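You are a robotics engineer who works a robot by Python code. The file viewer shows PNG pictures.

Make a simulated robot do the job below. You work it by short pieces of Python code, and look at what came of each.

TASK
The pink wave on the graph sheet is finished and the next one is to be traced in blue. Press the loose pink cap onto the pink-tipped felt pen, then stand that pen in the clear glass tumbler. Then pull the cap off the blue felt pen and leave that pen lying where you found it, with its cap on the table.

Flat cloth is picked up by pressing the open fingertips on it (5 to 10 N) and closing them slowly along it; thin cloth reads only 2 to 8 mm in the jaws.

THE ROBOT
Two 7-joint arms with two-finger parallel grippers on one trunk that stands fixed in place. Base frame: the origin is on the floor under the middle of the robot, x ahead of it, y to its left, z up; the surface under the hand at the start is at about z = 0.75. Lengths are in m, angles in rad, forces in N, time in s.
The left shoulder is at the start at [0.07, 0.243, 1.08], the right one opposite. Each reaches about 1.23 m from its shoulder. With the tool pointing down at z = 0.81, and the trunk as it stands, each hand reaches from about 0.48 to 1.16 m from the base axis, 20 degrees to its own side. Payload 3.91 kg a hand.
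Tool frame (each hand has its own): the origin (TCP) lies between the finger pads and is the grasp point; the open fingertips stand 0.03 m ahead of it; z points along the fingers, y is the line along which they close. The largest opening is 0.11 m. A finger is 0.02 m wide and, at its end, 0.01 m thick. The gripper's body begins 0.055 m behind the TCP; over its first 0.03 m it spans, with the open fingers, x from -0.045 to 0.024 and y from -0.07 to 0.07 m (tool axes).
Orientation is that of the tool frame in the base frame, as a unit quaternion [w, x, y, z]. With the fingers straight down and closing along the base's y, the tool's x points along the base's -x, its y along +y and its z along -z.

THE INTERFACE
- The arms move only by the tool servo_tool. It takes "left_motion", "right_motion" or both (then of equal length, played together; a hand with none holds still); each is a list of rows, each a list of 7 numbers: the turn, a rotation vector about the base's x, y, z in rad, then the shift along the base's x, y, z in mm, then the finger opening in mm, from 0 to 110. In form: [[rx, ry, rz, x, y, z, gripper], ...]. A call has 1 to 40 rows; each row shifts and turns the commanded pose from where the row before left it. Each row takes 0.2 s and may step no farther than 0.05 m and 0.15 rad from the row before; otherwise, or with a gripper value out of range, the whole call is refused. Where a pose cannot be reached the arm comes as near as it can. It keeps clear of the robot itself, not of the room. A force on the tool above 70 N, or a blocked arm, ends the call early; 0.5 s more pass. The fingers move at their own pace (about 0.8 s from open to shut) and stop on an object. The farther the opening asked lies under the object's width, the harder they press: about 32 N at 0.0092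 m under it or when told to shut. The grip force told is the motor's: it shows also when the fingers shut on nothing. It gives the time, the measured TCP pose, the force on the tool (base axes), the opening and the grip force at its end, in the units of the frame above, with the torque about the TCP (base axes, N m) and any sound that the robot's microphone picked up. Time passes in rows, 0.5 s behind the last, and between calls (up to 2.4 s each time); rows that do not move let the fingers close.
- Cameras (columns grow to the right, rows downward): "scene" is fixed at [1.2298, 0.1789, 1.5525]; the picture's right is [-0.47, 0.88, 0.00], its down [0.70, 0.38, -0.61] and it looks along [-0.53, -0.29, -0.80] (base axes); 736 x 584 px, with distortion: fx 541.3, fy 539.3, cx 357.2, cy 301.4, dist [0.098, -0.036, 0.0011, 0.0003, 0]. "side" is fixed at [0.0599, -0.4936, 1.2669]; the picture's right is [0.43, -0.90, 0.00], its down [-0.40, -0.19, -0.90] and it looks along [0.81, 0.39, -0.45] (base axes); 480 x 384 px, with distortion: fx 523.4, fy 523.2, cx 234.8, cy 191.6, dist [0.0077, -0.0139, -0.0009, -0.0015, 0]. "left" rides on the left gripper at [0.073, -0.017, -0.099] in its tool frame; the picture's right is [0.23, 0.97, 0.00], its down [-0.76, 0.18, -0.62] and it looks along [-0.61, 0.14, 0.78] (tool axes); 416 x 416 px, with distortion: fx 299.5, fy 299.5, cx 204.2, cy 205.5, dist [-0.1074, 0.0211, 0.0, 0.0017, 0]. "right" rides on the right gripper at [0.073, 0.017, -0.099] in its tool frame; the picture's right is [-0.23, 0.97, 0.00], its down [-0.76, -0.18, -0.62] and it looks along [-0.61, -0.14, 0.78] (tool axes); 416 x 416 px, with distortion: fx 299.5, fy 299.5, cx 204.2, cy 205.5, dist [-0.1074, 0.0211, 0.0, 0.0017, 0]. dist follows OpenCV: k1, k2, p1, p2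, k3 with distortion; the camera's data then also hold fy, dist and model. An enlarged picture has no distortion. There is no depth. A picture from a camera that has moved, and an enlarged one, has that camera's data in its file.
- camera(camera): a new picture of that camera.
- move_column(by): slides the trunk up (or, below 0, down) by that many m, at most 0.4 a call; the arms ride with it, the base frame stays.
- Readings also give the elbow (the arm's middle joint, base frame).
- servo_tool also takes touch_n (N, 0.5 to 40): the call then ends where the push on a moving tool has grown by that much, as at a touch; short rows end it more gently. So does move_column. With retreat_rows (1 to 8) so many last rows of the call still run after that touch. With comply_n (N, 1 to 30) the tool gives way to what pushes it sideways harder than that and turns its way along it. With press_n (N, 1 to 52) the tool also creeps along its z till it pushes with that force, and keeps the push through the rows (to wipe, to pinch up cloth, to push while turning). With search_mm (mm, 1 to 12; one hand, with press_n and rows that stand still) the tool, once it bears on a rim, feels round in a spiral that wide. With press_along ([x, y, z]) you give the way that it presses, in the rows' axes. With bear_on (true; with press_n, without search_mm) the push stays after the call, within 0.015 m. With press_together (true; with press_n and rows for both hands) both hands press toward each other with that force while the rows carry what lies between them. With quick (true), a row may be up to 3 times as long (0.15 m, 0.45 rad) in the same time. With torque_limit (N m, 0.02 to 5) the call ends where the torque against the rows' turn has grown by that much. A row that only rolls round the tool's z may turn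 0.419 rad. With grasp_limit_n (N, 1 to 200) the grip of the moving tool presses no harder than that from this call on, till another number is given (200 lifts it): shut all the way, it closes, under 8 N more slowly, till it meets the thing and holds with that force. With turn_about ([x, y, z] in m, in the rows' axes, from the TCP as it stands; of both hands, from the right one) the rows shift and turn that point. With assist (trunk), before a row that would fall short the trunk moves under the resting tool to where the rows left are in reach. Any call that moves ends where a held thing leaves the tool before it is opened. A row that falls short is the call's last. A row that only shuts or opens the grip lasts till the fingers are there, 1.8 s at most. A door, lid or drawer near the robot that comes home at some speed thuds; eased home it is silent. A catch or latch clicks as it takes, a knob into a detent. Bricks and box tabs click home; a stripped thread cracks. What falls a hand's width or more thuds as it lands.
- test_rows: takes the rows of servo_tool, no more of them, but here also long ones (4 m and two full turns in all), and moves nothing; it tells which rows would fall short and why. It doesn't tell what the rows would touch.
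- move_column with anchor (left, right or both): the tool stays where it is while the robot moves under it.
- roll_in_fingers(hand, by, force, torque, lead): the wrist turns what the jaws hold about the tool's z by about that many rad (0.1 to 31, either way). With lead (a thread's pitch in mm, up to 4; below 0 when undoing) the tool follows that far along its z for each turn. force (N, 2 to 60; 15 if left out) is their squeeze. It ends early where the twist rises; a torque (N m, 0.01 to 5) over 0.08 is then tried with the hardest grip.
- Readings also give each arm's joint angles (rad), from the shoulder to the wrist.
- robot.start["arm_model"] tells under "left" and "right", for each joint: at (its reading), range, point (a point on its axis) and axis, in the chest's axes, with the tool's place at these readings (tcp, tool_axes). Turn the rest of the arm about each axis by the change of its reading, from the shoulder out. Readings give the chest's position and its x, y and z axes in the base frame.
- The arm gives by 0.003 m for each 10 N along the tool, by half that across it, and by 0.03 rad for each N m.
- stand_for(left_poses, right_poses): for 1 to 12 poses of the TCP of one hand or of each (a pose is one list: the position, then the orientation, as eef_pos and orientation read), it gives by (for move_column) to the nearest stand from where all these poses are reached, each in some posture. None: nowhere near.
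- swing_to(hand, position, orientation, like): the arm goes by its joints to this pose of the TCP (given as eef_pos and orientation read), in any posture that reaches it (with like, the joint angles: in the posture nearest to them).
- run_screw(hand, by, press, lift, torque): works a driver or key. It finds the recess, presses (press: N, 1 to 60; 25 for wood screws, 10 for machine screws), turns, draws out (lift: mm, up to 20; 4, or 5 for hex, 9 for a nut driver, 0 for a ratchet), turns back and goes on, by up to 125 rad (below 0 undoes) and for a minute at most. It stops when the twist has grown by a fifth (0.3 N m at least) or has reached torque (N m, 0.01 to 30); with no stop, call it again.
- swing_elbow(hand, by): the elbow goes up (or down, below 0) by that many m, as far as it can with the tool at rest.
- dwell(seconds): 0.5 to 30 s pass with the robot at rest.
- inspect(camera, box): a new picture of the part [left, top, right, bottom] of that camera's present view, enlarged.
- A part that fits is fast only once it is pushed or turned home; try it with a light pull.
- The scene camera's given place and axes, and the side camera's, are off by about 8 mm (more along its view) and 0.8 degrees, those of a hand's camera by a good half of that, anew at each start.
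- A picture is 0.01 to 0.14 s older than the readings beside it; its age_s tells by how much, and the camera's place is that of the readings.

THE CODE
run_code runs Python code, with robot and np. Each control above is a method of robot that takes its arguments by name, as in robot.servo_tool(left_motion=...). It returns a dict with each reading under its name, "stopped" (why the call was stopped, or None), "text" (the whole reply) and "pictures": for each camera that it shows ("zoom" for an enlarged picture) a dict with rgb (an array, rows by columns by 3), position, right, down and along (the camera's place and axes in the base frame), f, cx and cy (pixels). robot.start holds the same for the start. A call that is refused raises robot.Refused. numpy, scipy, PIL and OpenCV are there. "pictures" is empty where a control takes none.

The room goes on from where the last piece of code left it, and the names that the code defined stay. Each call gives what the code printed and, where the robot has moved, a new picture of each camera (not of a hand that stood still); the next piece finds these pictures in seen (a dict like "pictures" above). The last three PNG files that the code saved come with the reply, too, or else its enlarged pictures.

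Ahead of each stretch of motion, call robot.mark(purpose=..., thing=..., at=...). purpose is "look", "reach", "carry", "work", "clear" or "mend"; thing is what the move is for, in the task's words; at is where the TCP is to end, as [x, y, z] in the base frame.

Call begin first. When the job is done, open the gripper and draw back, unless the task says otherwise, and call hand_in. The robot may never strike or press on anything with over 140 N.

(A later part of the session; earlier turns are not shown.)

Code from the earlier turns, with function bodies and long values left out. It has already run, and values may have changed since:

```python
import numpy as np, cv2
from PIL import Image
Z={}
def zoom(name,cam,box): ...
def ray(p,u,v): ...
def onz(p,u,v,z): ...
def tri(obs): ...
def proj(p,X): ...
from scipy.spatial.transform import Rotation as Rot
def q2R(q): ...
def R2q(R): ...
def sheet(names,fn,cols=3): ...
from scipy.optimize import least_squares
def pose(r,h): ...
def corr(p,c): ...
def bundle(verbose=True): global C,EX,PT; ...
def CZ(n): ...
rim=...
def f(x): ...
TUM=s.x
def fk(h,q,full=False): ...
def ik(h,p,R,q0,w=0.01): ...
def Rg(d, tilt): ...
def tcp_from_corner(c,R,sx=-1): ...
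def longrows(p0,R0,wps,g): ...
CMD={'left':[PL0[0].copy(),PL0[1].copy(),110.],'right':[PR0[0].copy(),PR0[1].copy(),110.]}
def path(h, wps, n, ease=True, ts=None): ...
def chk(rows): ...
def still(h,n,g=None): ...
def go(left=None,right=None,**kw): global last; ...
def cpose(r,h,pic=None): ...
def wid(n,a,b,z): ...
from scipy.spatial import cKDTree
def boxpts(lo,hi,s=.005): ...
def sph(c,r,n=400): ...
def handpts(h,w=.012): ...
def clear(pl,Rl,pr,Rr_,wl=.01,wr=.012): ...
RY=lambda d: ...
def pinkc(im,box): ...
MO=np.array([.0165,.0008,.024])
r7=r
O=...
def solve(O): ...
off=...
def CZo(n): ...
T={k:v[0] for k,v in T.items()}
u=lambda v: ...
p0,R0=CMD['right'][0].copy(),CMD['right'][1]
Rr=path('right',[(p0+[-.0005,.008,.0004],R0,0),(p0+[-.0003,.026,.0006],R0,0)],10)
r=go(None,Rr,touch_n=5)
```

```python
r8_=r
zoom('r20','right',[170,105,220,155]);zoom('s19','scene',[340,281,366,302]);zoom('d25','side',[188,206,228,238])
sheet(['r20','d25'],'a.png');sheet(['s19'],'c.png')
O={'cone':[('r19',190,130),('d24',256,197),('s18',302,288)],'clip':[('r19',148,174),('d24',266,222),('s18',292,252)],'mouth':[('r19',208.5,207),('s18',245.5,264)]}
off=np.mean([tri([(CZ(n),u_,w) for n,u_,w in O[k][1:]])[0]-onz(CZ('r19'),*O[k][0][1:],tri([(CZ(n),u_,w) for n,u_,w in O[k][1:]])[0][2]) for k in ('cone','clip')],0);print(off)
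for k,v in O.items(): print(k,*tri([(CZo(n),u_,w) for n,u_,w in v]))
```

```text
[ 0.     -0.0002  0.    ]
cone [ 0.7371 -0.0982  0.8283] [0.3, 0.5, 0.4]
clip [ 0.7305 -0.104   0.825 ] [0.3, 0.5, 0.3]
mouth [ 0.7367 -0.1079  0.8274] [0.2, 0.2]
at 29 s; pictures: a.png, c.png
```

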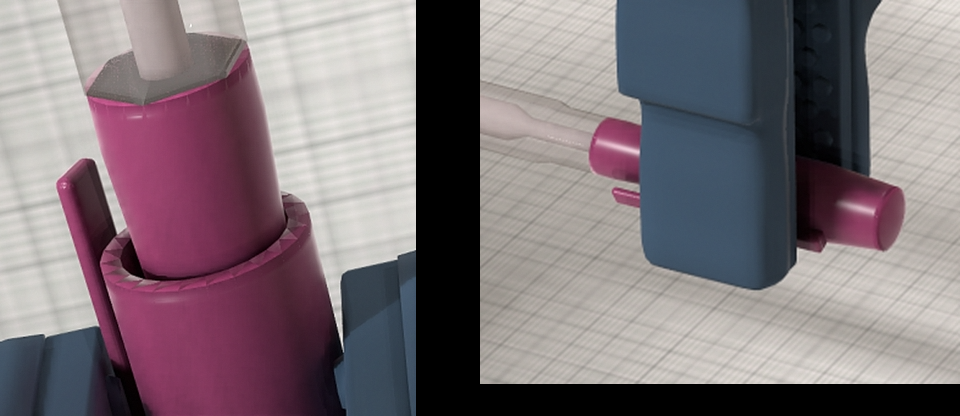

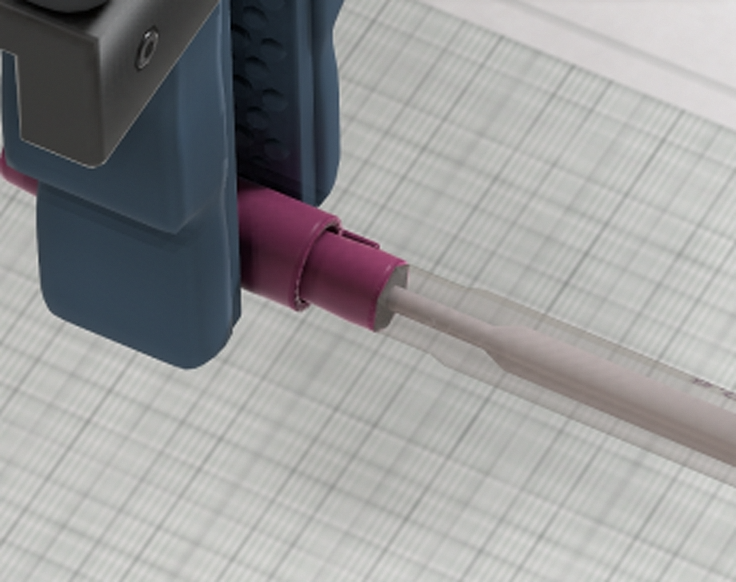

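```python
CMD['right'][0]=np.array([.7364,-.1233,.8507])
p0,R0=CMD['right'][0].copy(),CMD['right'][1].copy()
R1=Rot.from_rotvec([.018,0,0]).as_matrix()@R0
mo=p0+R0@MO;p1=mo+[.0003,.0002,-.0004]-R1@MO
ax=np.array([.010,1,.0175])
Rr=path('right',[(p1,R1,0)],1)+[[0,0,0]+[float(x) for x in ax*s]+[0.] for s in (1,1.5,2,2.5,2.5,2.5,2,2,1.5)]
robot.mark(purpose='work',thing='pink cap, pressed onto the pink-tipped felt pen',at=[float(x) for x in p1+ax*.0175])
r=go(None,Rr,touch_n=7)
zoom('r21','right',[160,100,230,170]);zoom('d26','side',[165,195,225,243]);zoom('s20','scene',[335,272,385,312])
sheet(['r21','d26'],'a.png');sheet(['s20'],'c.png')
```

```text
clock: 31.7
left_eef_pos: [0.7175, -0.0019, 0.8475]
left_orientation: [0.167, -0.601, 0.689, -0.368]
left_contact_force: [0.2, -0.1, 0.0]
left_torque: [-0.03, 0.0, -0.02]
left_gripper_width: 0.0083
left_grip_force: 32.0
left_joint angles: [0.974, 0.6, -1.121, 2.171, 0.525, -1.388, 2.777]
left_elbow: [0.4636, 0.5209, 0.8315]
right_eef_pos: [0.7364, -0.1074, 0.8514]
right_orientation: [-0.007, 0.706, 0.708, 0.007]
right_contact_force: [0.5, 0.3, 0.0]
right_torque: [0.01, -0.03, -0.01]
right_gripper_width: 0.0122
right_grip_force: 10.5
right_joint angles: [1.253, 0.661, -1.23, 1.89, -1.77, 1.758, -0.408]
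right_elbow: [0.5009, -0.5436, 0.9543]
right joints allow a turn about the tool's z of: [3.491, -2.618]
trunk travel left (down, up): [-0.526, 0.414]
chest position: [0.0109, 0.0004, 1.0806]
chest axes: [[1.0, 0.0, -0.0097], [0.0, 1.0, 0.0003], [0.0097, -0.0003, 1.0]]
left meas-cmd mm [-3.   2.4 -2. ] rot [ 0.006  -0.0018 -0.0024]
right meas-cmd mm [-0.5 -1.4  1.1] rot [ 0.0018 -0.      0.0028]
at 32 s; pictures: scene, right, side, a.png, c.png
```

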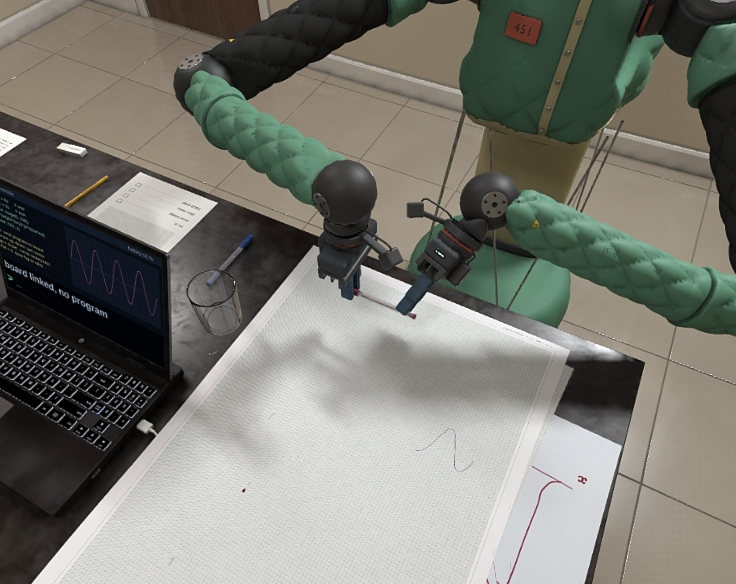

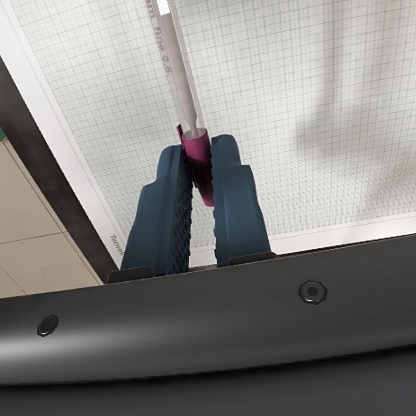

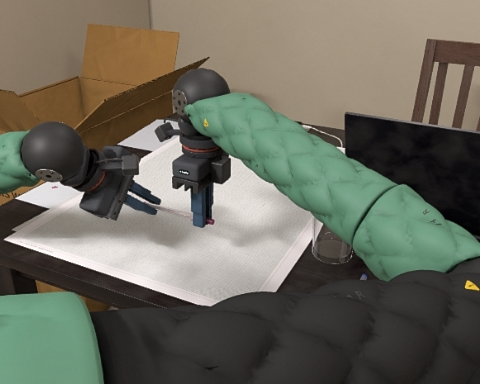

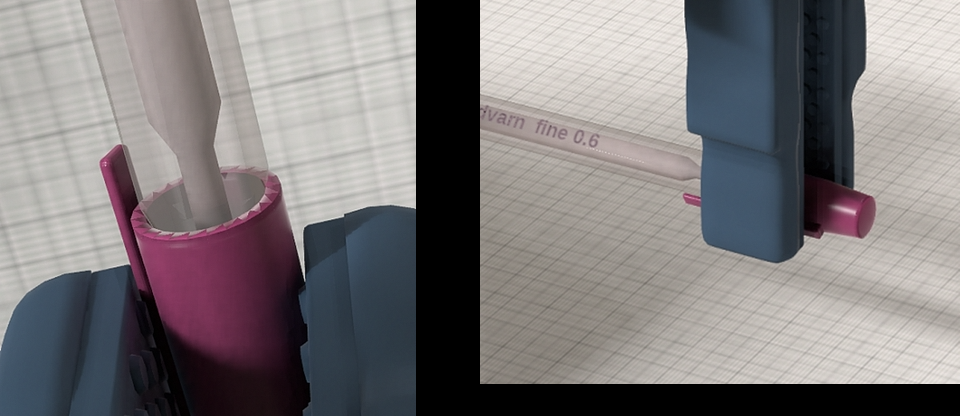

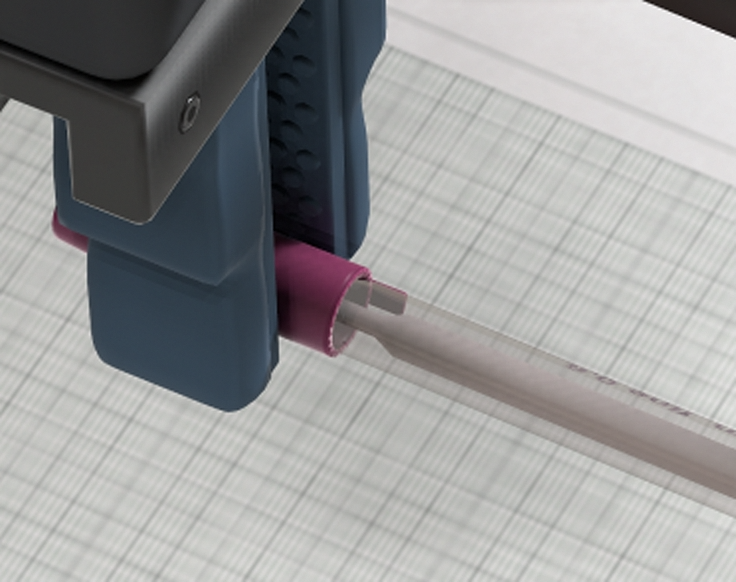

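```python
Rr=still('right',1,0)+[[0,0,0]+[float(x) for x in ax*1.0]+[0.] for _ in range(10)]
robot.mark(purpose='work',thing='pink cap, pressed onto the pink-tipped felt pen',at=[float(x) for x in pose(r,'right')[0]+ax*.005])
r=go(None,Rr,touch_n=18,grasp_limit_n=22)
zoom('r22','right',[160,100,230,170]);zoom('d27','side',[165,195,225,243]);zoom('s21','scene',[335,272,425,335])
sheet(['r22','d27'],'a.png');sheet(['s21'],'c.png')
```

```text
clock: 34.8
left_eef_pos: [0.7176, 0.0029, 0.849]
left_orientation: [0.173, -0.603, 0.689, -0.362]
left_contact_force: [-0.9, 2.7, -0.4]
left_torque: [0.06, -0.03, 0.03]
left_gripper_width: 0.0083
left_grip_force: 32.9
left_joint angles: [0.977, 0.604, -1.121, 2.175, 0.525, -1.405, 2.777]
left_elbow: [0.4644, 0.5212, 0.837]
right_eef_pos: [0.7366, -0.1014, 0.8498]
right_orientation: [-0.005, 0.708, 0.707, 0.002]
right_contact_force: [0.1, -2.4, -0.2]
right_torque: [-0.07, -0.07, -0.04]
right_gripper_width: 0.0115
right_grip_force: 18.8
right_joint angles: [1.257, 0.649, -1.236, 1.883, -1.77, 1.768, -0.398]
right_elbow: [0.504, -0.542, 0.9543]
right joints allow a turn about the tool's z of: [3.491, -2.618]
trunk travel left (down, up): [-0.526, 0.414]
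chest position: [0.011, 0.0004, 1.0806]
chest axes: [[1.0, 0.0, -0.0098], [0.0, 1.0, 0.0003], [0.0098, -0.0003, 1.0]]
heard: snap
stopped in row 11 (right hand): the force on the tool changed by as much as was asked; the commanded pose now lies on the row's line, as far along as the tool got
left meas-cmd mm [-2.9  7.2 -0.5] rot [ 0.0209 -0.0014  0.0067]
right meas-cmd mm [-0.4 -5.4 -0.7] rot [-0.0081  0.0043 -0.0014]
at 35 s; pictures: scene, right, left, side, a.png, c.png
```

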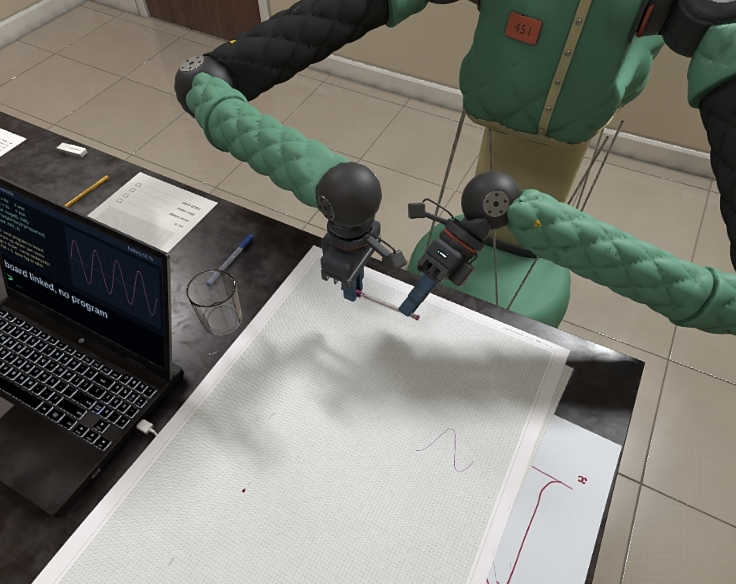

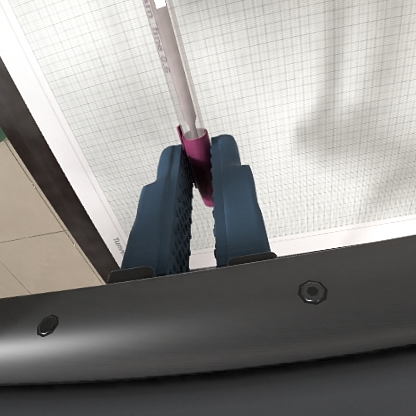

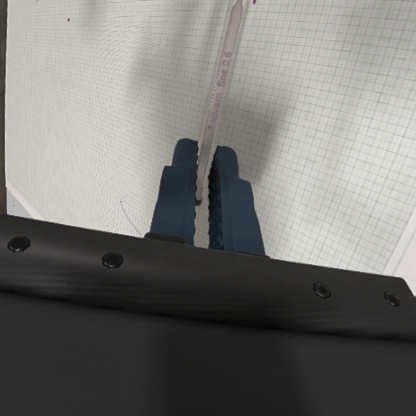

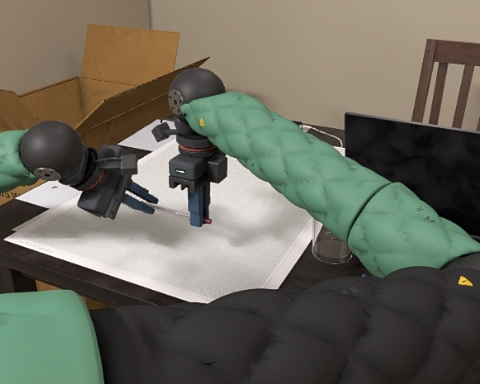

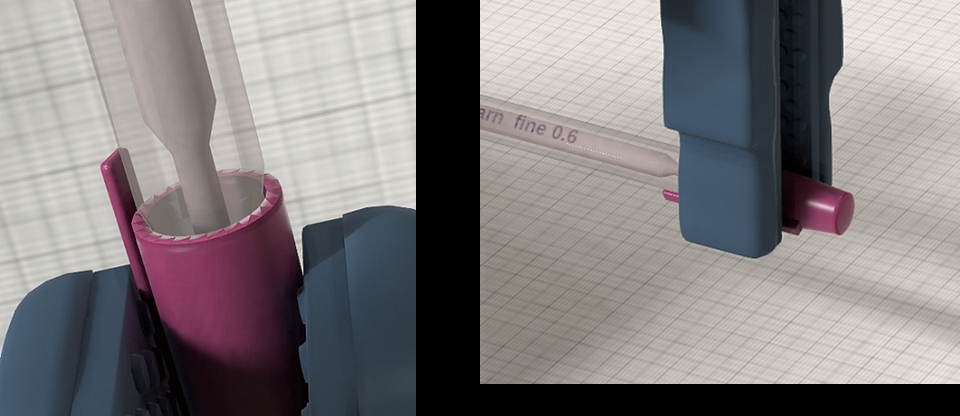

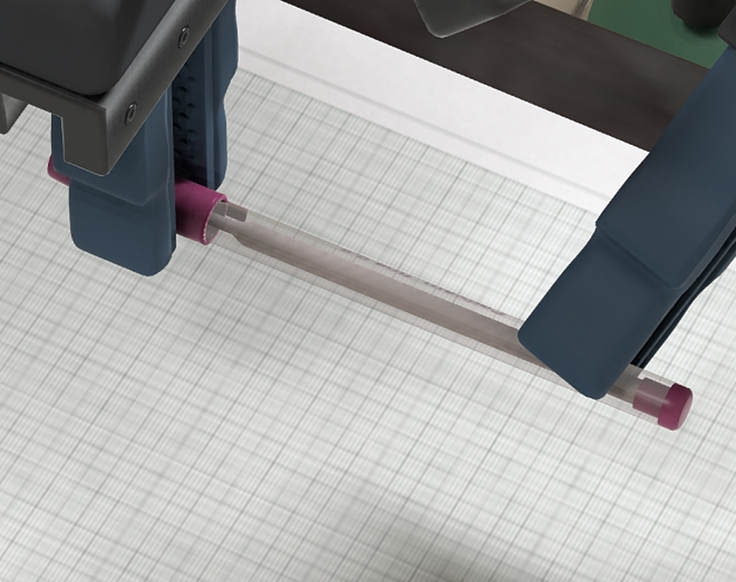

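```python
def onx(p,u_,v,x):
    o,d=ray(p,u_,v);return o+d*(x-o[0])/d[0]
zoom('d28','side',[120,170,240,266])
a=onz(CZ('s21'),681,408,.8305);b=onz(CZ('s21'),215,218,.8283);print(a,b,np.linalg.norm(a-b))
print(tri([(CZ('s21'),244,213),(CZ('d27'),185,195)]))
c=onx(CZ('d27'),366,213,.7368);print(c,np.linalg.norm(a-c))
print('blue',np.linalg.norm(PT['blueend']-PT['bluecapmouth']),np.linalg.norm(PT['blueend']-PT['bluecapend']))
# distance from the mouth to where the ink tube widens
print('pink',onz(CZ('r22'),194,146,.8285)-onz(CZ('r22'),208,205,.8285))
im=cv2.resize(Z['r11']['rgb'][130:290,250:410],None,fx=4,fy=4,interpolation=cv2.INTER_CUBIC);im2=cv2.resize(Z['r7']['rgb'][120:280,210:370],None,fx=4,fy=4,interpolation=cv2.INTER_CUBIC)
Image.fromarray(np.hstack([im,im2])).save('a.png')
```

```text
[0.7384 0.0192 0.8305] [ 0.7376 -0.0855  0.8283] 0.10470760017858317
(array([ 0.731 , -0.0821,  0.8245]), [0.0, 0.0])
[ 0.7368 -0.123   0.8273] 0.14228868762068378
blue 0.10381345256243761 0.14142570863721418
pink [0.0002 0.0044 0.    ]
at 35 s; pictures: a.png
```

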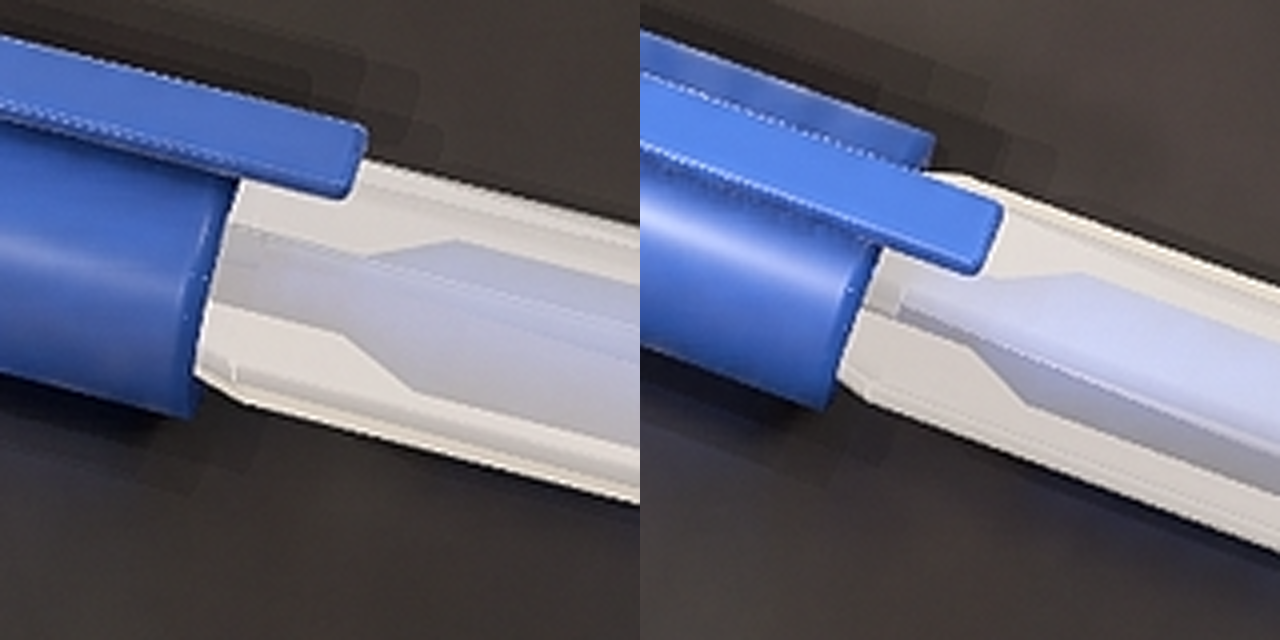

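```python
Rr=[[0,0,0]+[float(x) for x in -ax*.7]+[0.] for _ in range(6)]
robot.mark(purpose='work',thing='pink cap, tried with a light pull',at=[float(x) for x in pose(r,'right')[0]-ax*.003])
r=go(None,Rr,touch_n=5)
zoom('r23','right',[160,100,230,170]);zoom('d29','side',[130,180,230,260]);zoom('s22','scene',[335,272,425,335])
sheet(['r23','d29'],'a.png');sheet(['s22'],'c.png')
```

```text
clock: 36.8
left_eef_pos: [0.7182, 0.0024, 0.8478]
left_orientation: [0.172, -0.604, 0.688, -0.364]
left_contact_force: [-0.5, 0.2, 0.0]
left_torque: [0.01, -0.02, 0.0]
left_gripper_width: 0.0083
left_grip_force: 32.4
left_joint angles: [0.976, 0.6, -1.119, 2.173, 0.524, -1.403, 2.777]
left_elbow: [0.4627, 0.5214, 0.8334]
right_eef_pos: [0.737, -0.1042, 0.8492]
right_orientation: [-0.008, 0.708, 0.706, 0.007]
right_contact_force: [-0.2, -0.4, -0.1]
right_torque: [0.01, -0.05, 0.01]
right_gripper_width: 0.0115
right_grip_force: 18.7
right_joint angles: [1.251, 0.656, -1.23, 1.887, -1.77, 1.756, -0.403]
right_elbow: [0.5018, -0.5467, 0.9504]
right joints allow a turn about the tool's z of: [3.491, -2.618]
trunk travel left (down, up): [-0.526, 0.414]
chest position: [0.011, 0.0004, 1.0806]
chest axes: [[1.0, 0.0, -0.0098], [0.0, 1.0, 0.0003], [0.0098, -0.0003, 1.0]]
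heard: pop
stopped in row 6 (right hand): the force on the tool changed by as much as was asked; the commanded pose now lies on the row's line, as far along as the tool got
left meas-cmd mm [-2.3  6.7 -1.7] rot [ 0.0158 -0.002   0.0079]
right meas-cmd mm [ 0.1 -4.  -1.2] rot [ 0.0032  0.0014 -0.0028]
at 37 s; pictures: scene, side, a.png, c.png
```

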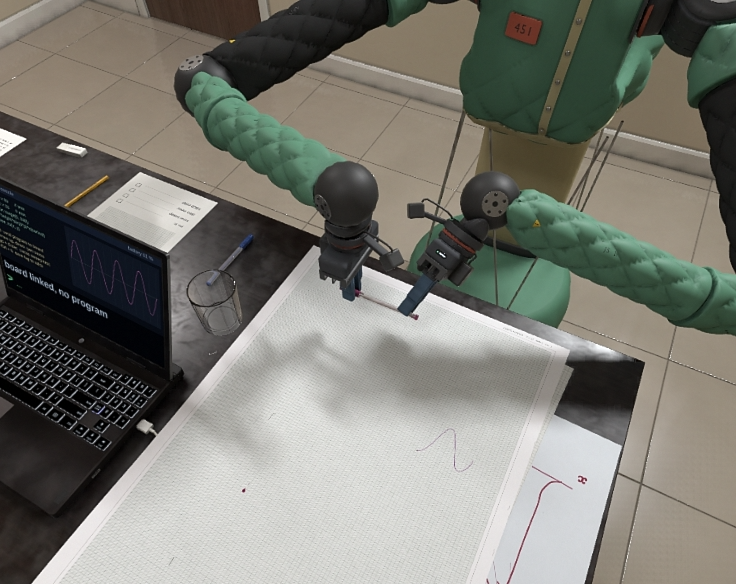

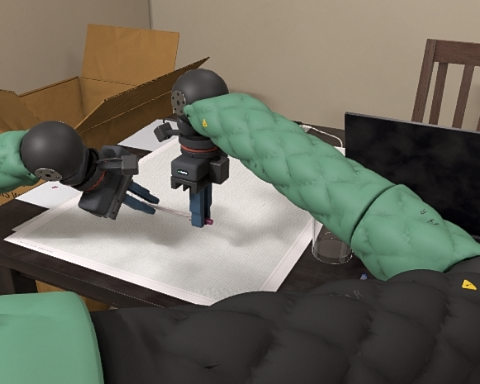

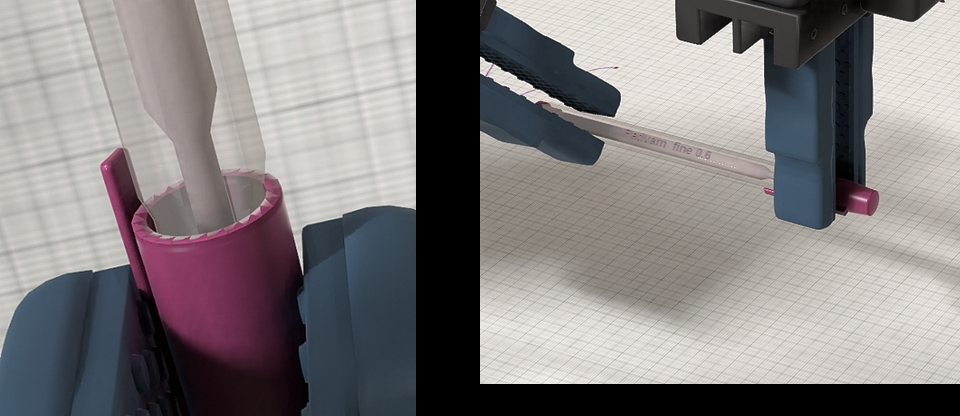

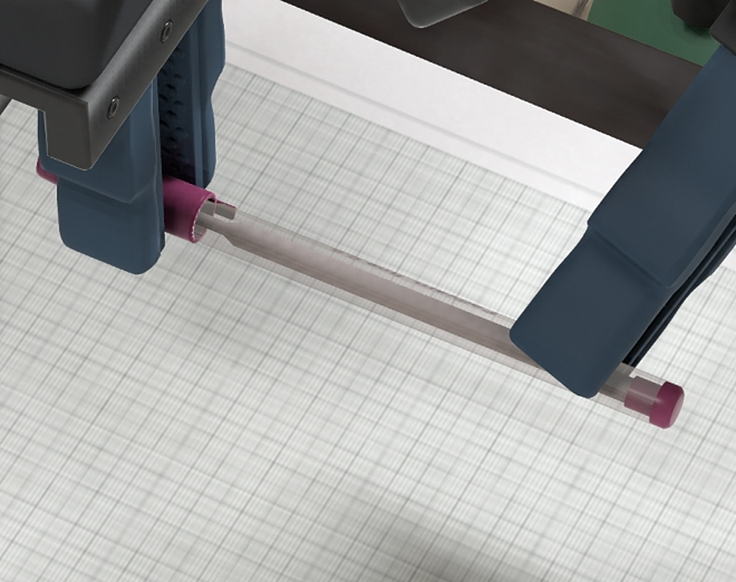

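```python
Rr=[[0,0,0]+[float(x) for x in ax*s]+[0.] for s in (1.2,1.2,1.2,1,1,1,1,1,1,1)]
robot.mark(purpose='mend',thing='pink cap, pressed home again on the pink-tipped felt pen',at=[float(x) for x in pose(r,'right')[0]+ax*.004])
r=go(None,Rr,touch_n=17)
zoom('r24','right',[160,100,230,170]);zoom('d30','side',[130,180,230,260]);zoom('s23','scene',[335,272,425,335])
sheet(['r24','d30'],'a.png');sheet(['s23'],'c.png')
```

```text
clock: 39.0
left_eef_pos: [0.7172, 0.0045, 0.8494]
left_orientation: [0.177, -0.606, 0.687, -0.36]
left_contact_force: [-1.4, 12.7, 0.1]
left_torque: [0.22, 0.01, 0.13]
left_gripper_width: 0.0083
left_grip_force: 32.4
left_joint angles: [0.979, 0.604, -1.121, 2.175, 0.522, -1.415, 2.777]
left_elbow: [0.4652, 0.5196, 0.8348]
right_eef_pos: [0.7372, -0.0968, 0.8506]
right_orientation: [-0.003, 0.708, 0.706, 0.002]
right_contact_force: [1.5, -11.9, -0.7]
right_torque: [-0.33, -0.04, -0.03]
right_gripper_width: 0.0115
right_grip_force: 18.5
right_joint angles: [1.258, 0.641, -1.237, 1.881, -1.775, 1.768, -0.391]
right_elbow: [0.5064, -0.5378, 0.9536]
right joints allow a turn about the tool's z of: [3.491, -2.618]
trunk travel left (down, up): [-0.526, 0.414]
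chest position: [0.011, 0.0005, 1.0806]
chest axes: [[1.0, 0.0, -0.0098], [0.0, 1.0, 0.0003], [0.0098, -0.0003, 1.0]]
left meas-cmd mm [-3.3  8.8 -0.1] rot [ 0.026  -0.0029  0.0169]
right meas-cmd mm [ 0.2 -7.2  0. ] rot [-0.0109  0.0014 -0.0028]
at 39 s; pictures: scene, right, left, side, a.png, c.png
```

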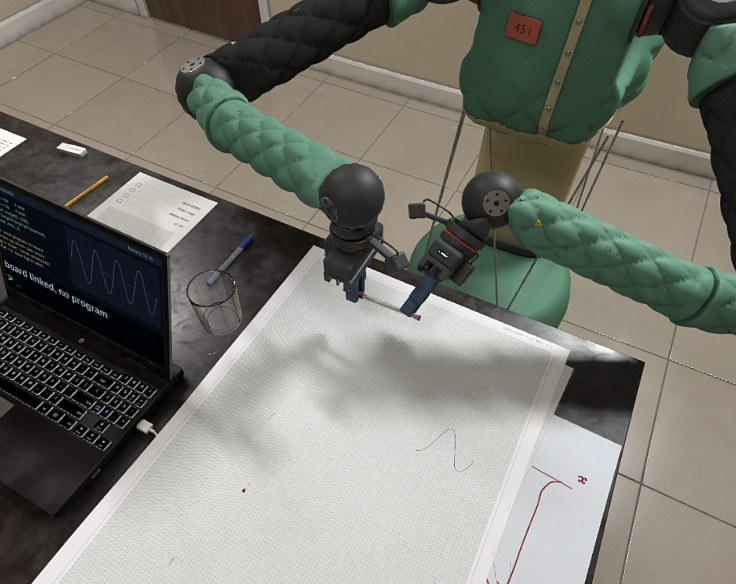

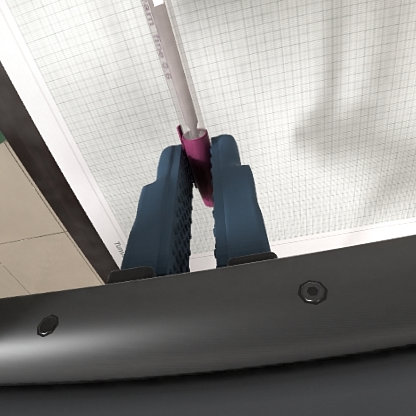

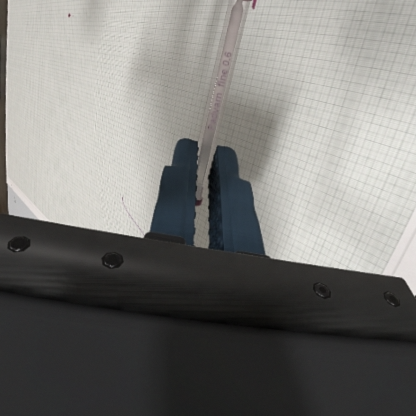

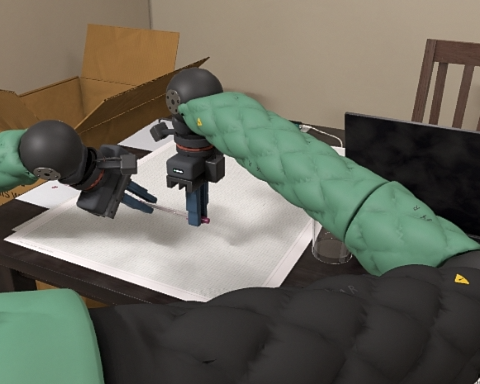

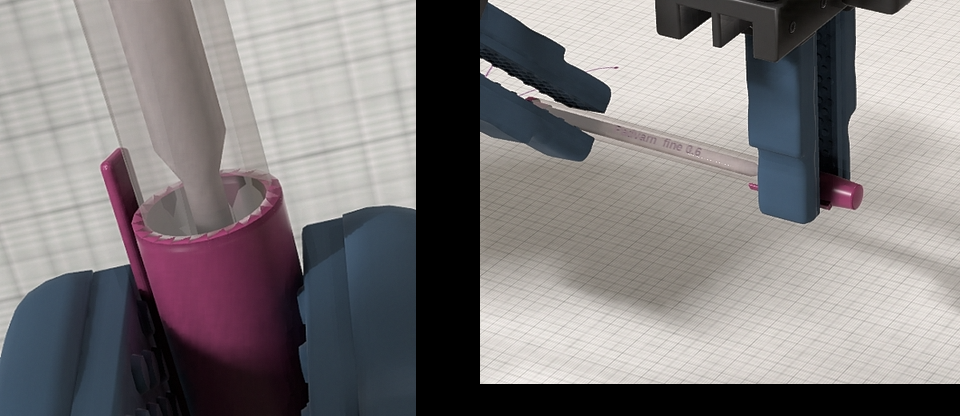

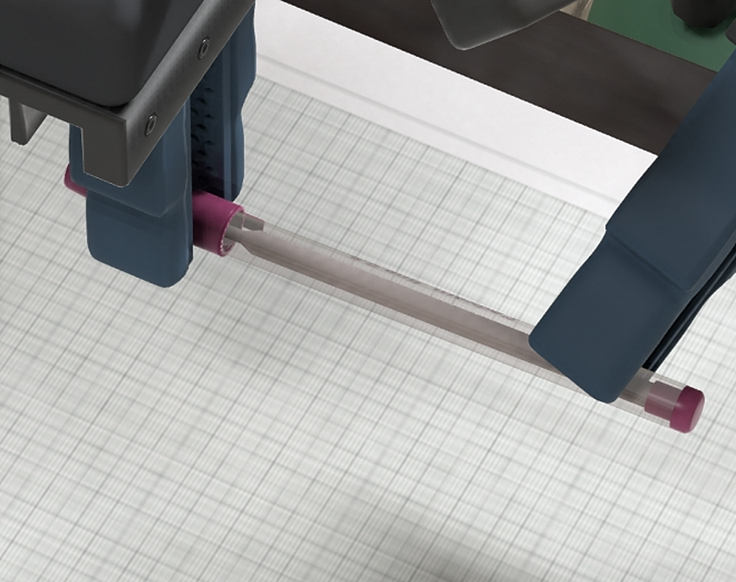

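```python
Rr=[[0,0,0]+[float(x) for x in ax*s]+[0.] for s in (1,1,1,.8,.8)]
robot.mark(purpose='mend',thing='pink cap, pressed home again on the pink-tipped felt pen',at=[float(x) for x in pose(r,'right')[0]+ax*.002])
r=go(None,Rr,touch_n=8)
zoom('r25','right',[160,100,230,170]);zoom('d31','side',[130,180,230,260]);zoom('s24','scene',[335,272,425,335])
sheet(['r25','d31'],'a.png');sheet(['s24'],'c.png')
```

```text
clock: 40.4
left_eef_pos: [0.7175, 0.0059, 0.8485]
left_orientation: [0.179, -0.606, 0.688, -0.357]
left_contact_force: [-1.8, 17.6, 0.6]
left_torque: [0.35, 0.03, 0.26]
left_gripper_width: 0.0083
left_grip_force: 32.2
left_joint angles: [0.979, 0.606, -1.121, 2.176, 0.522, -1.421, 2.779]
left_elbow: [0.4646, 0.5227, 0.8356]
right_eef_pos: [0.7378, -0.0936, 0.8505]
right_orientation: [-0.002, 0.709, 0.705, 0.001]
right_contact_force: [2.0, -18.6, -0.5]
right_torque: [-0.47, -0.06, -0.06]
right_gripper_width: 0.012
right_grip_force: 18.9
right_joint angles: [1.26, 0.635, -1.241, 1.88, -1.777, 1.772, -0.386]
right_elbow: [0.5064, -0.5354, 0.9542]
right joints allow a turn about the tool's z of: [3.491, -2.618]
trunk travel left (down, up): [-0.526, 0.414]
chest position: [0.011, 0.0006, 1.0806]
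chest axes: [[1.0, 0.0, -0.0098], [0.0, 1.0, 0.0002], [0.0098, -0.0002, 1.0]]
left meas-cmd mm [-3.  10.2 -1. ] rot [ 0.0332 -0.0017  0.0181]
right meas-cmd mm [ 0.7 -8.6 -0.2] rot [-0.0138  0.0015 -0.0056]
at 40 s; pictures: scene, side, a.png, c.png
```

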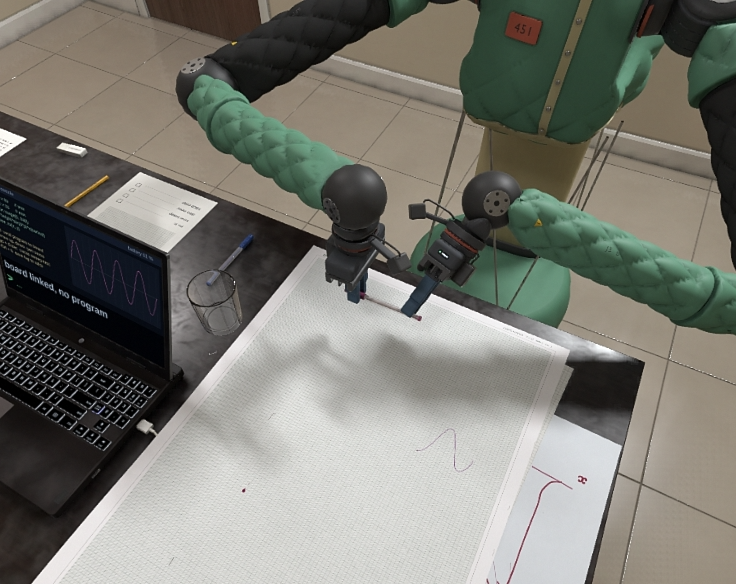

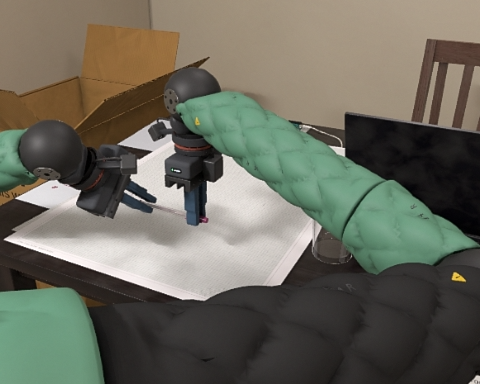

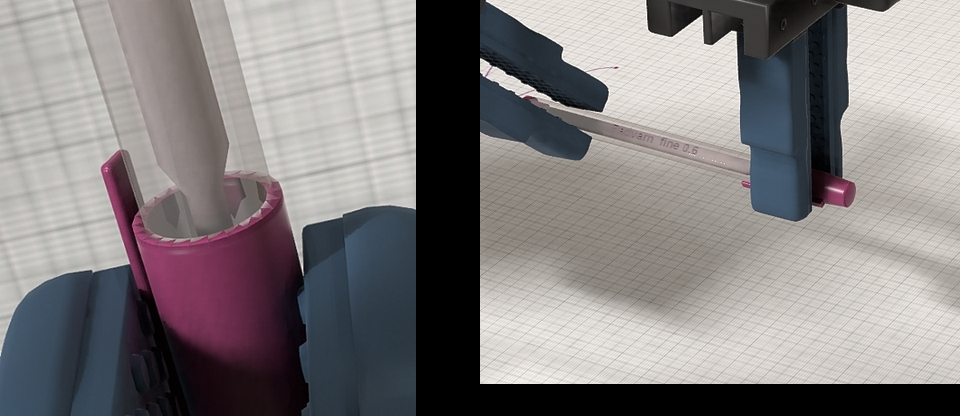

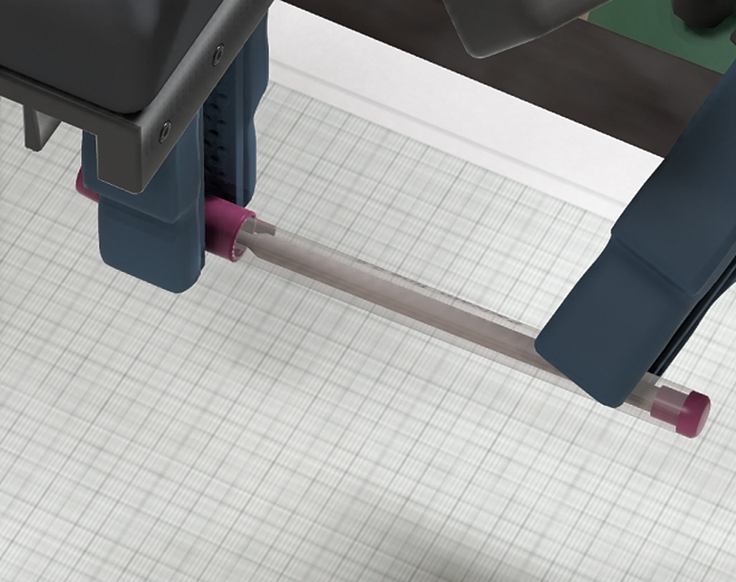

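```python
Rr=[[0,0,0]+[float(x) for x in -ax*s]+[0.] for s in (2,4,5,5,5,3,2)]
robot.mark(purpose='mend',thing='pink cap, pressed home again on the pink-tipped felt pen',at=[float(x) for x in pose(r,'right')[0]-ax*.022])
r=go(None,Rr)
zoom('r26','right',[160,85,230,155]);zoom('d32','side',[130,180,230,260]);zoom('s25','scene',[335,272,425,335])
sheet(['r26','d32'],'a.png');sheet(['s25'],'c.png')
```

```text
clock: 42.0
left_eef_pos: [0.718, 0.0008, 0.8493]
left_orientation: [0.173, -0.603, 0.689, -0.364]
left_contact_force: [0.3, -0.6, -0.6]
left_torque: [0.03, -0.02, -0.01]
left_gripper_width: 0.0083
left_grip_force: 32.2
left_joint angles: [0.976, 0.6, -1.119, 2.173, 0.522, -1.407, 2.777]
left_elbow: [0.4627, 0.5234, 0.836]
right_eef_pos: [0.7379, -0.1145, 0.8503]
right_orientation: [-0.009, 0.707, 0.707, 0.007]
right_contact_force: [0.0, 0.1, 0.2]
right_torque: [0.0, -0.01, 0.01]
right_gripper_width: 0.0115
right_grip_force: 18.7
right_joint angles: [1.25, 0.674, -1.227, 1.892, -1.766, 1.754, -0.415]
right_elbow: [0.4975, -0.5509, 0.9513]
right joints allow a turn about the tool's z of: [3.491, -2.443]
trunk travel left (down, up): [-0.526, 0.414]
chest position: [0.0109, 0.0003, 1.0806]
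chest axes: [[1.0, 0.0, -0.0097], [0.0, 1.0, 0.0005], [0.0097, -0.0005, 1.0]]
left meas-cmd mm [-2.5  5.1 -0.2] rot [ 0.0181 -0.0038  0.0061]
right meas-cmd mm [ 1.1 -3.5  0.1] rot [0.0046 0.0028 0.    ]
at 42 s; pictures: scene, right, left, side, a.png, c.png
```

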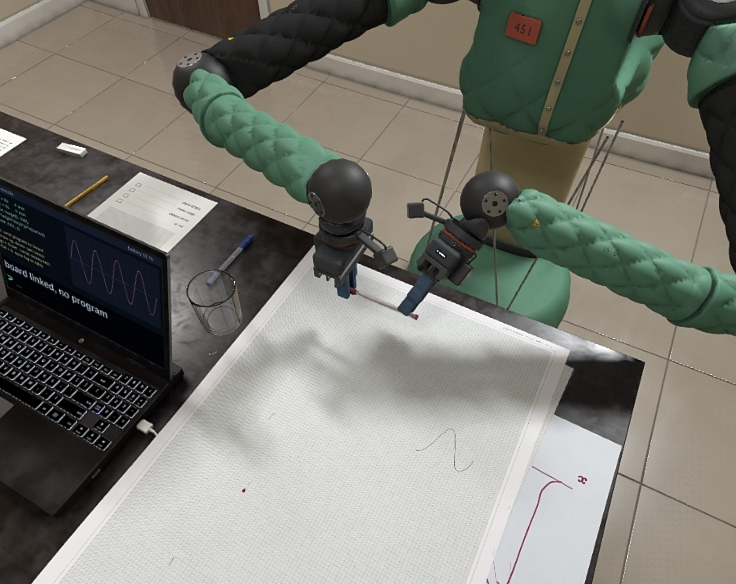

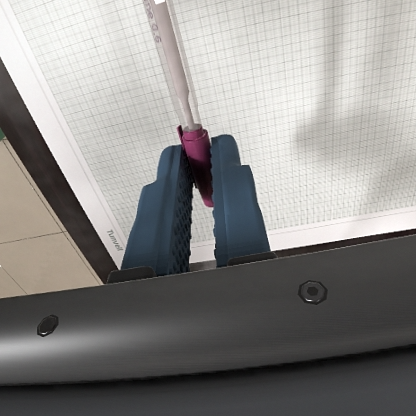

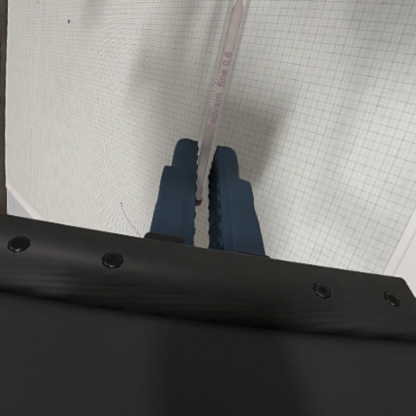

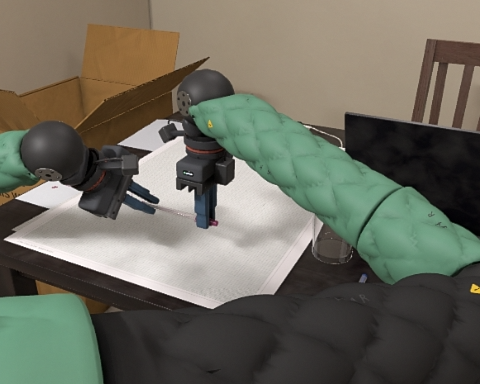

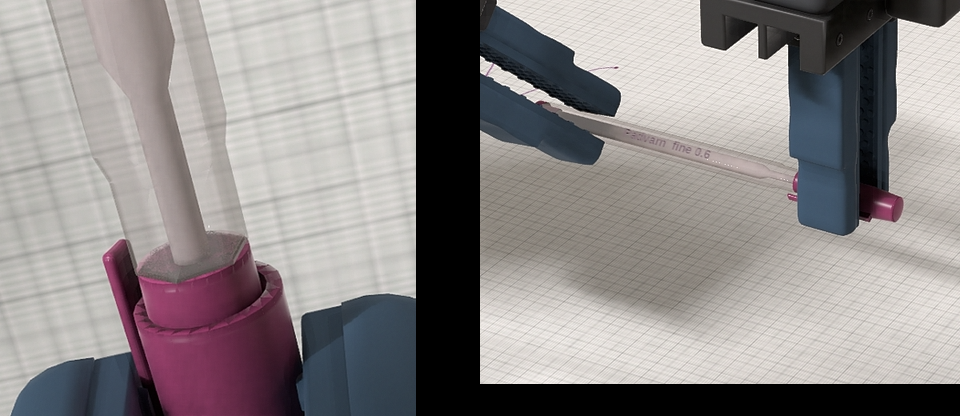

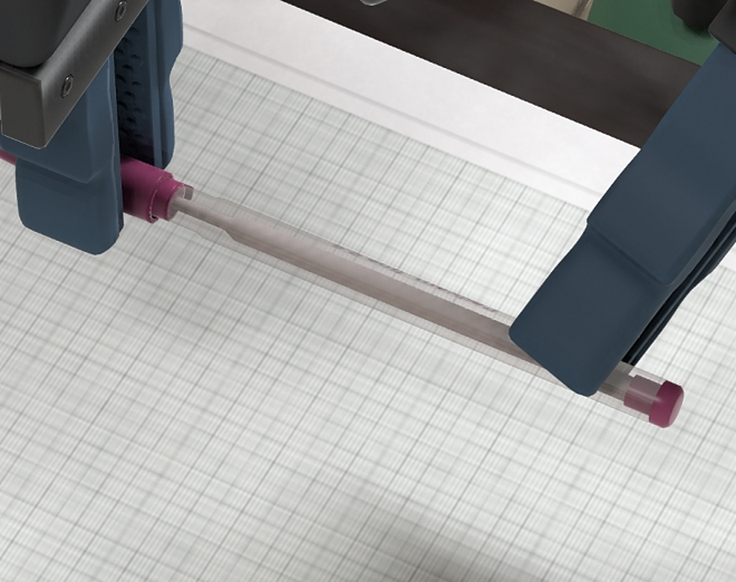

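```python
ax2=np.array([-.005,1,.012])
Rr=[[0,0,0]+[float(x) for x in ax2*s]+[0.] for s in (2,3,3,2,1.5,1.2,1.2,1.2,1.2,1.2,1.2,1.2,1.2)]
robot.mark(purpose='mend',thing='pink cap, pressed home again on the pink-tipped felt pen',at=[float(x) for x in pose(r,'right')[0]+ax2*.014])
r=go(None,Rr,touch_n=15)
zoom('r27','right',[160,100,230,170]);zoom('d33','side',[130,180,230,260]);zoom('s26','scene',[335,272,425,335])
sheet(['r27','d33'],'a.png');sheet(['s26'],'c.png')
```

```text
clock: 45.3
left_eef_pos: [0.7169, 0.0056, 0.8485]
left_orientation: [0.177, -0.606, 0.688, -0.358]
left_contact_force: [-0.7, 3.0, -1.6]
left_torque: [0.09, 0.01, 0.03]
left_gripper_width: 0.0083
left_grip_force: 32.0
left_joint angles: [0.977, 0.604, -1.119, 2.175, 0.524, -1.421, 2.775]
left_elbow: [0.4625, 0.5194, 0.8357]
right_eef_pos: [0.7375, -0.0976, 0.8494]
right_orientation: [-0.004, 0.707, 0.707, 0.001]
right_contact_force: [-0.1, -3.8, 0.8]
right_torque: [-0.01, -0.02, 0.05]
right_gripper_width: 0.0115
right_grip_force: 19.1
right_joint angles: [1.257, 0.642, -1.237, 1.881, -1.773, 1.766, -0.394]
right_elbow: [0.5056, -0.5414, 0.95]
right joints allow a turn about the tool's z of: [3.491, -2.618]
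trunk travel left (down, up): [-0.526, 0.414]
chest position: [0.011, 0.0005, 1.0807]
chest axes: [[1.0, 0.0, -0.0098], [0.0, 1.0, 0.0003], [0.0098, -0.0003, 1.0]]
heard: snap
stopped in row 13 (right hand): the force on the tool changed by as much as was asked; the commanded pose now lies on the row's line, as far along as the tool got
left meas-cmd mm [-3.6  9.9 -1. ] rot [ 0.0294 -0.0002  0.0163]
right meas-cmd mm [ 0.8 -7.7 -1.1] rot [-0.0109  0.0042  0.    ]
at 45 s; pictures: scene, right, left, side, a.png, c.png
```

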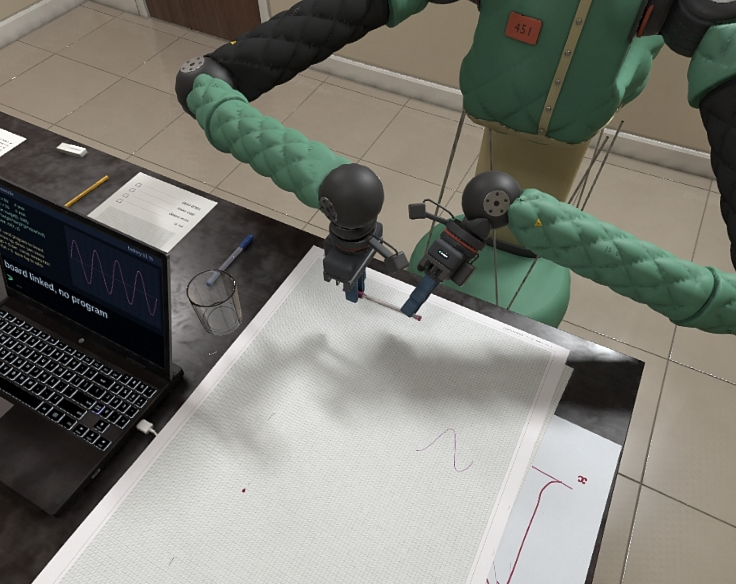

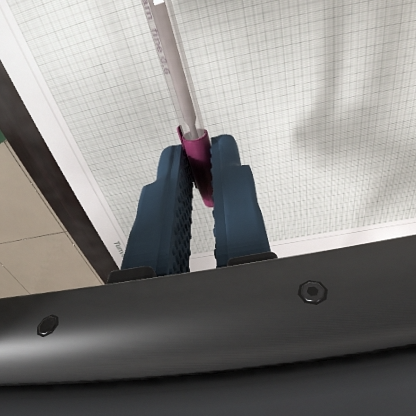

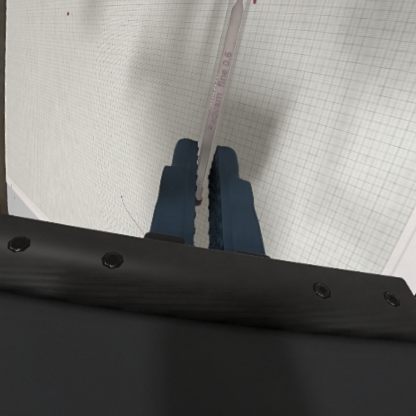

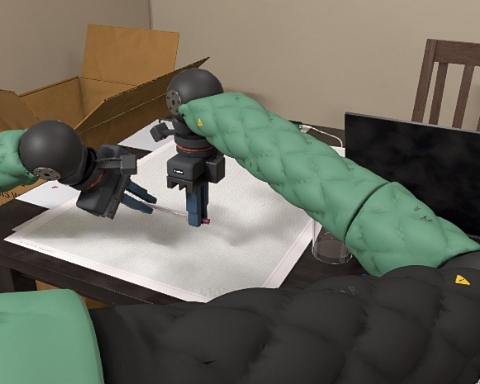

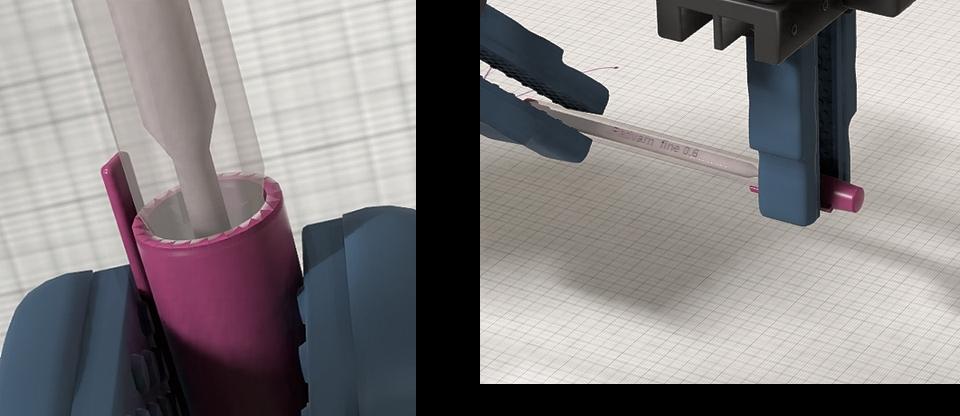

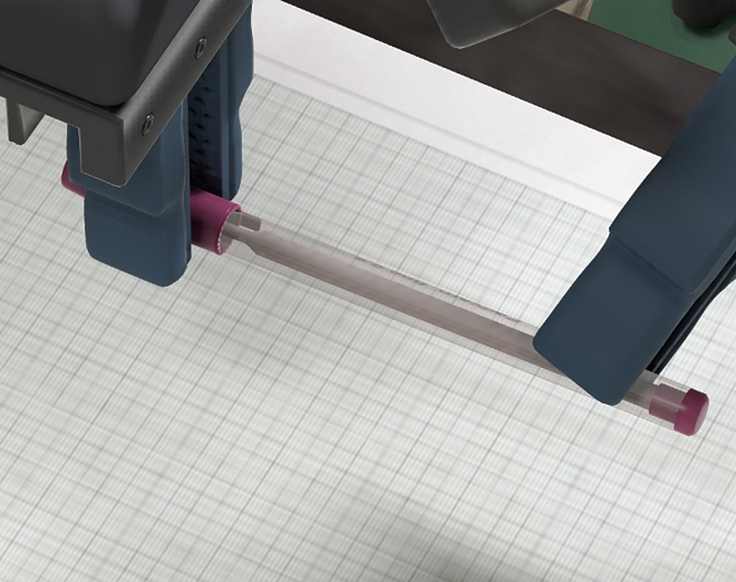

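```python
for nm,pts in (('s1 inner',[('s1',266,472),('s1',394,450),('s1',335,409),('s1',325,516)]),('d2 inner',[('d2',205,227),('d2',212,312),('d2',283,270)]),('r3',[('r3',170,98),('r3',165,222),('r3',97,170)])):
    s=least_squares(lambda x:[np.linalg.norm(onz(CZ(n),u_,v,x[0])[:2]-TUM[:2])-x[1] for n,u_,v in pts],[.76,.03]);print(nm,s.x,s.fun)
def f(x): return [np.linalg.norm(onz(CZ(n),u_,v,x[2])[:2]-x[:2])-x[3] for n,u_,v in rim]
TUM=least_squares(f,[.84,-.3,.85,.04]).x;print(TUM)
pl,Rl=pose(r,'left');pl7,Rl7=pose(r7,'left')
rear=onz(CZ('s26'),696,413,.8308);print(rear,tri([(CZ('s26'),696,413),(CZ('d33'),47,101)]))
end=onx(CZ('d33'),378,199,.7372);print(end,np.linalg.norm(end-rear))
END=Rl.T@(end-pl);REAR=Rl.T@(rear-pl);print('now',END,REAR,u(END-REAR));print('before',Rl7.T@(T['tip']-pl7),Rl7.T@(T['rear']-pl7))
a=np.linspace(0,2*np.pi,60);tum=np.vstack([np.stack([TUM[0]+(.0355+.006*k)*np.cos(a),TUM[1]+(.0355+.006*k)*np.sin(a),0*a+.75+.0915*k],1) for k in np.linspace(0,1,12)])
lap=np.array([[.907+.28*(.9926-z),y,z] for z in np.linspace(.77,.9926,40) for y in np.linspace(-.65,-.292,70)])
for xl in (.755,.765,.775):
  for t_ in (25,30,35,40):
    RLb=Rg([-1,0],0);pLb=np.array([xl,-.379,.7805]);RRb=Rg([-1,0],-t_);pRb=tcp_from_corner([.675,-.378,.7505],RRb,1)
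    print(xl,t_,round(clear(pLb,RLb,pRb,RRb,.025,.025),3),'tumbler',cKDTree(tum).query(handpts('left',.025)@RLb.T+pLb)[0].min().round(3))
```

```text
s1 inner [0.7535 0.026 ] [-0.0003 -0.0007  0.0004  0.0005]
d2 inner [0.7612 0.0323] [ 0.0007  0.0005 -0.0011]
r3 [0.7607 0.0329] [ 0.0007  0.0002 -0.0009]
[ 0.8497 -0.308   0.8413  0.0399]
[0.7384 0.0224 0.8308] (array([0.7393, 0.0226, 0.832 ]), [0.1, 0.1])
[ 0.7372 -0.1191  0.8264] 0.14157008895443463
now [0.1114 0.0001 0.0635] [-0.0239 -0.0025  0.0219] [0.9558 0.0187 0.2935]
before [ 0.1062 -0.      0.0641] [-0.0242 -0.0021  0.0215]
0.755 25 0.001 tumbler 0.028
0.755 30 0.001 tumbler 0.028
0.755 35 0.004 tumbler 0.028
0.755 40 0.014 tumbler 0.028
0.765 25 0.001 tumbler 0.018
0.765 30 0.003 tumbler 0.018
0.765 35 0.012 tumbler 0.018
0.765 40 0.021 tumbler 0.018
0.775 25 0.002 tumbler 0.009
0.775 30 0.011 tumbler 0.009
0.775 35 0.02 tumbler 0.009
0.775 40 0.029 tumbler 0.009
at 45 s; pictures: none, as the robot has not moved
```

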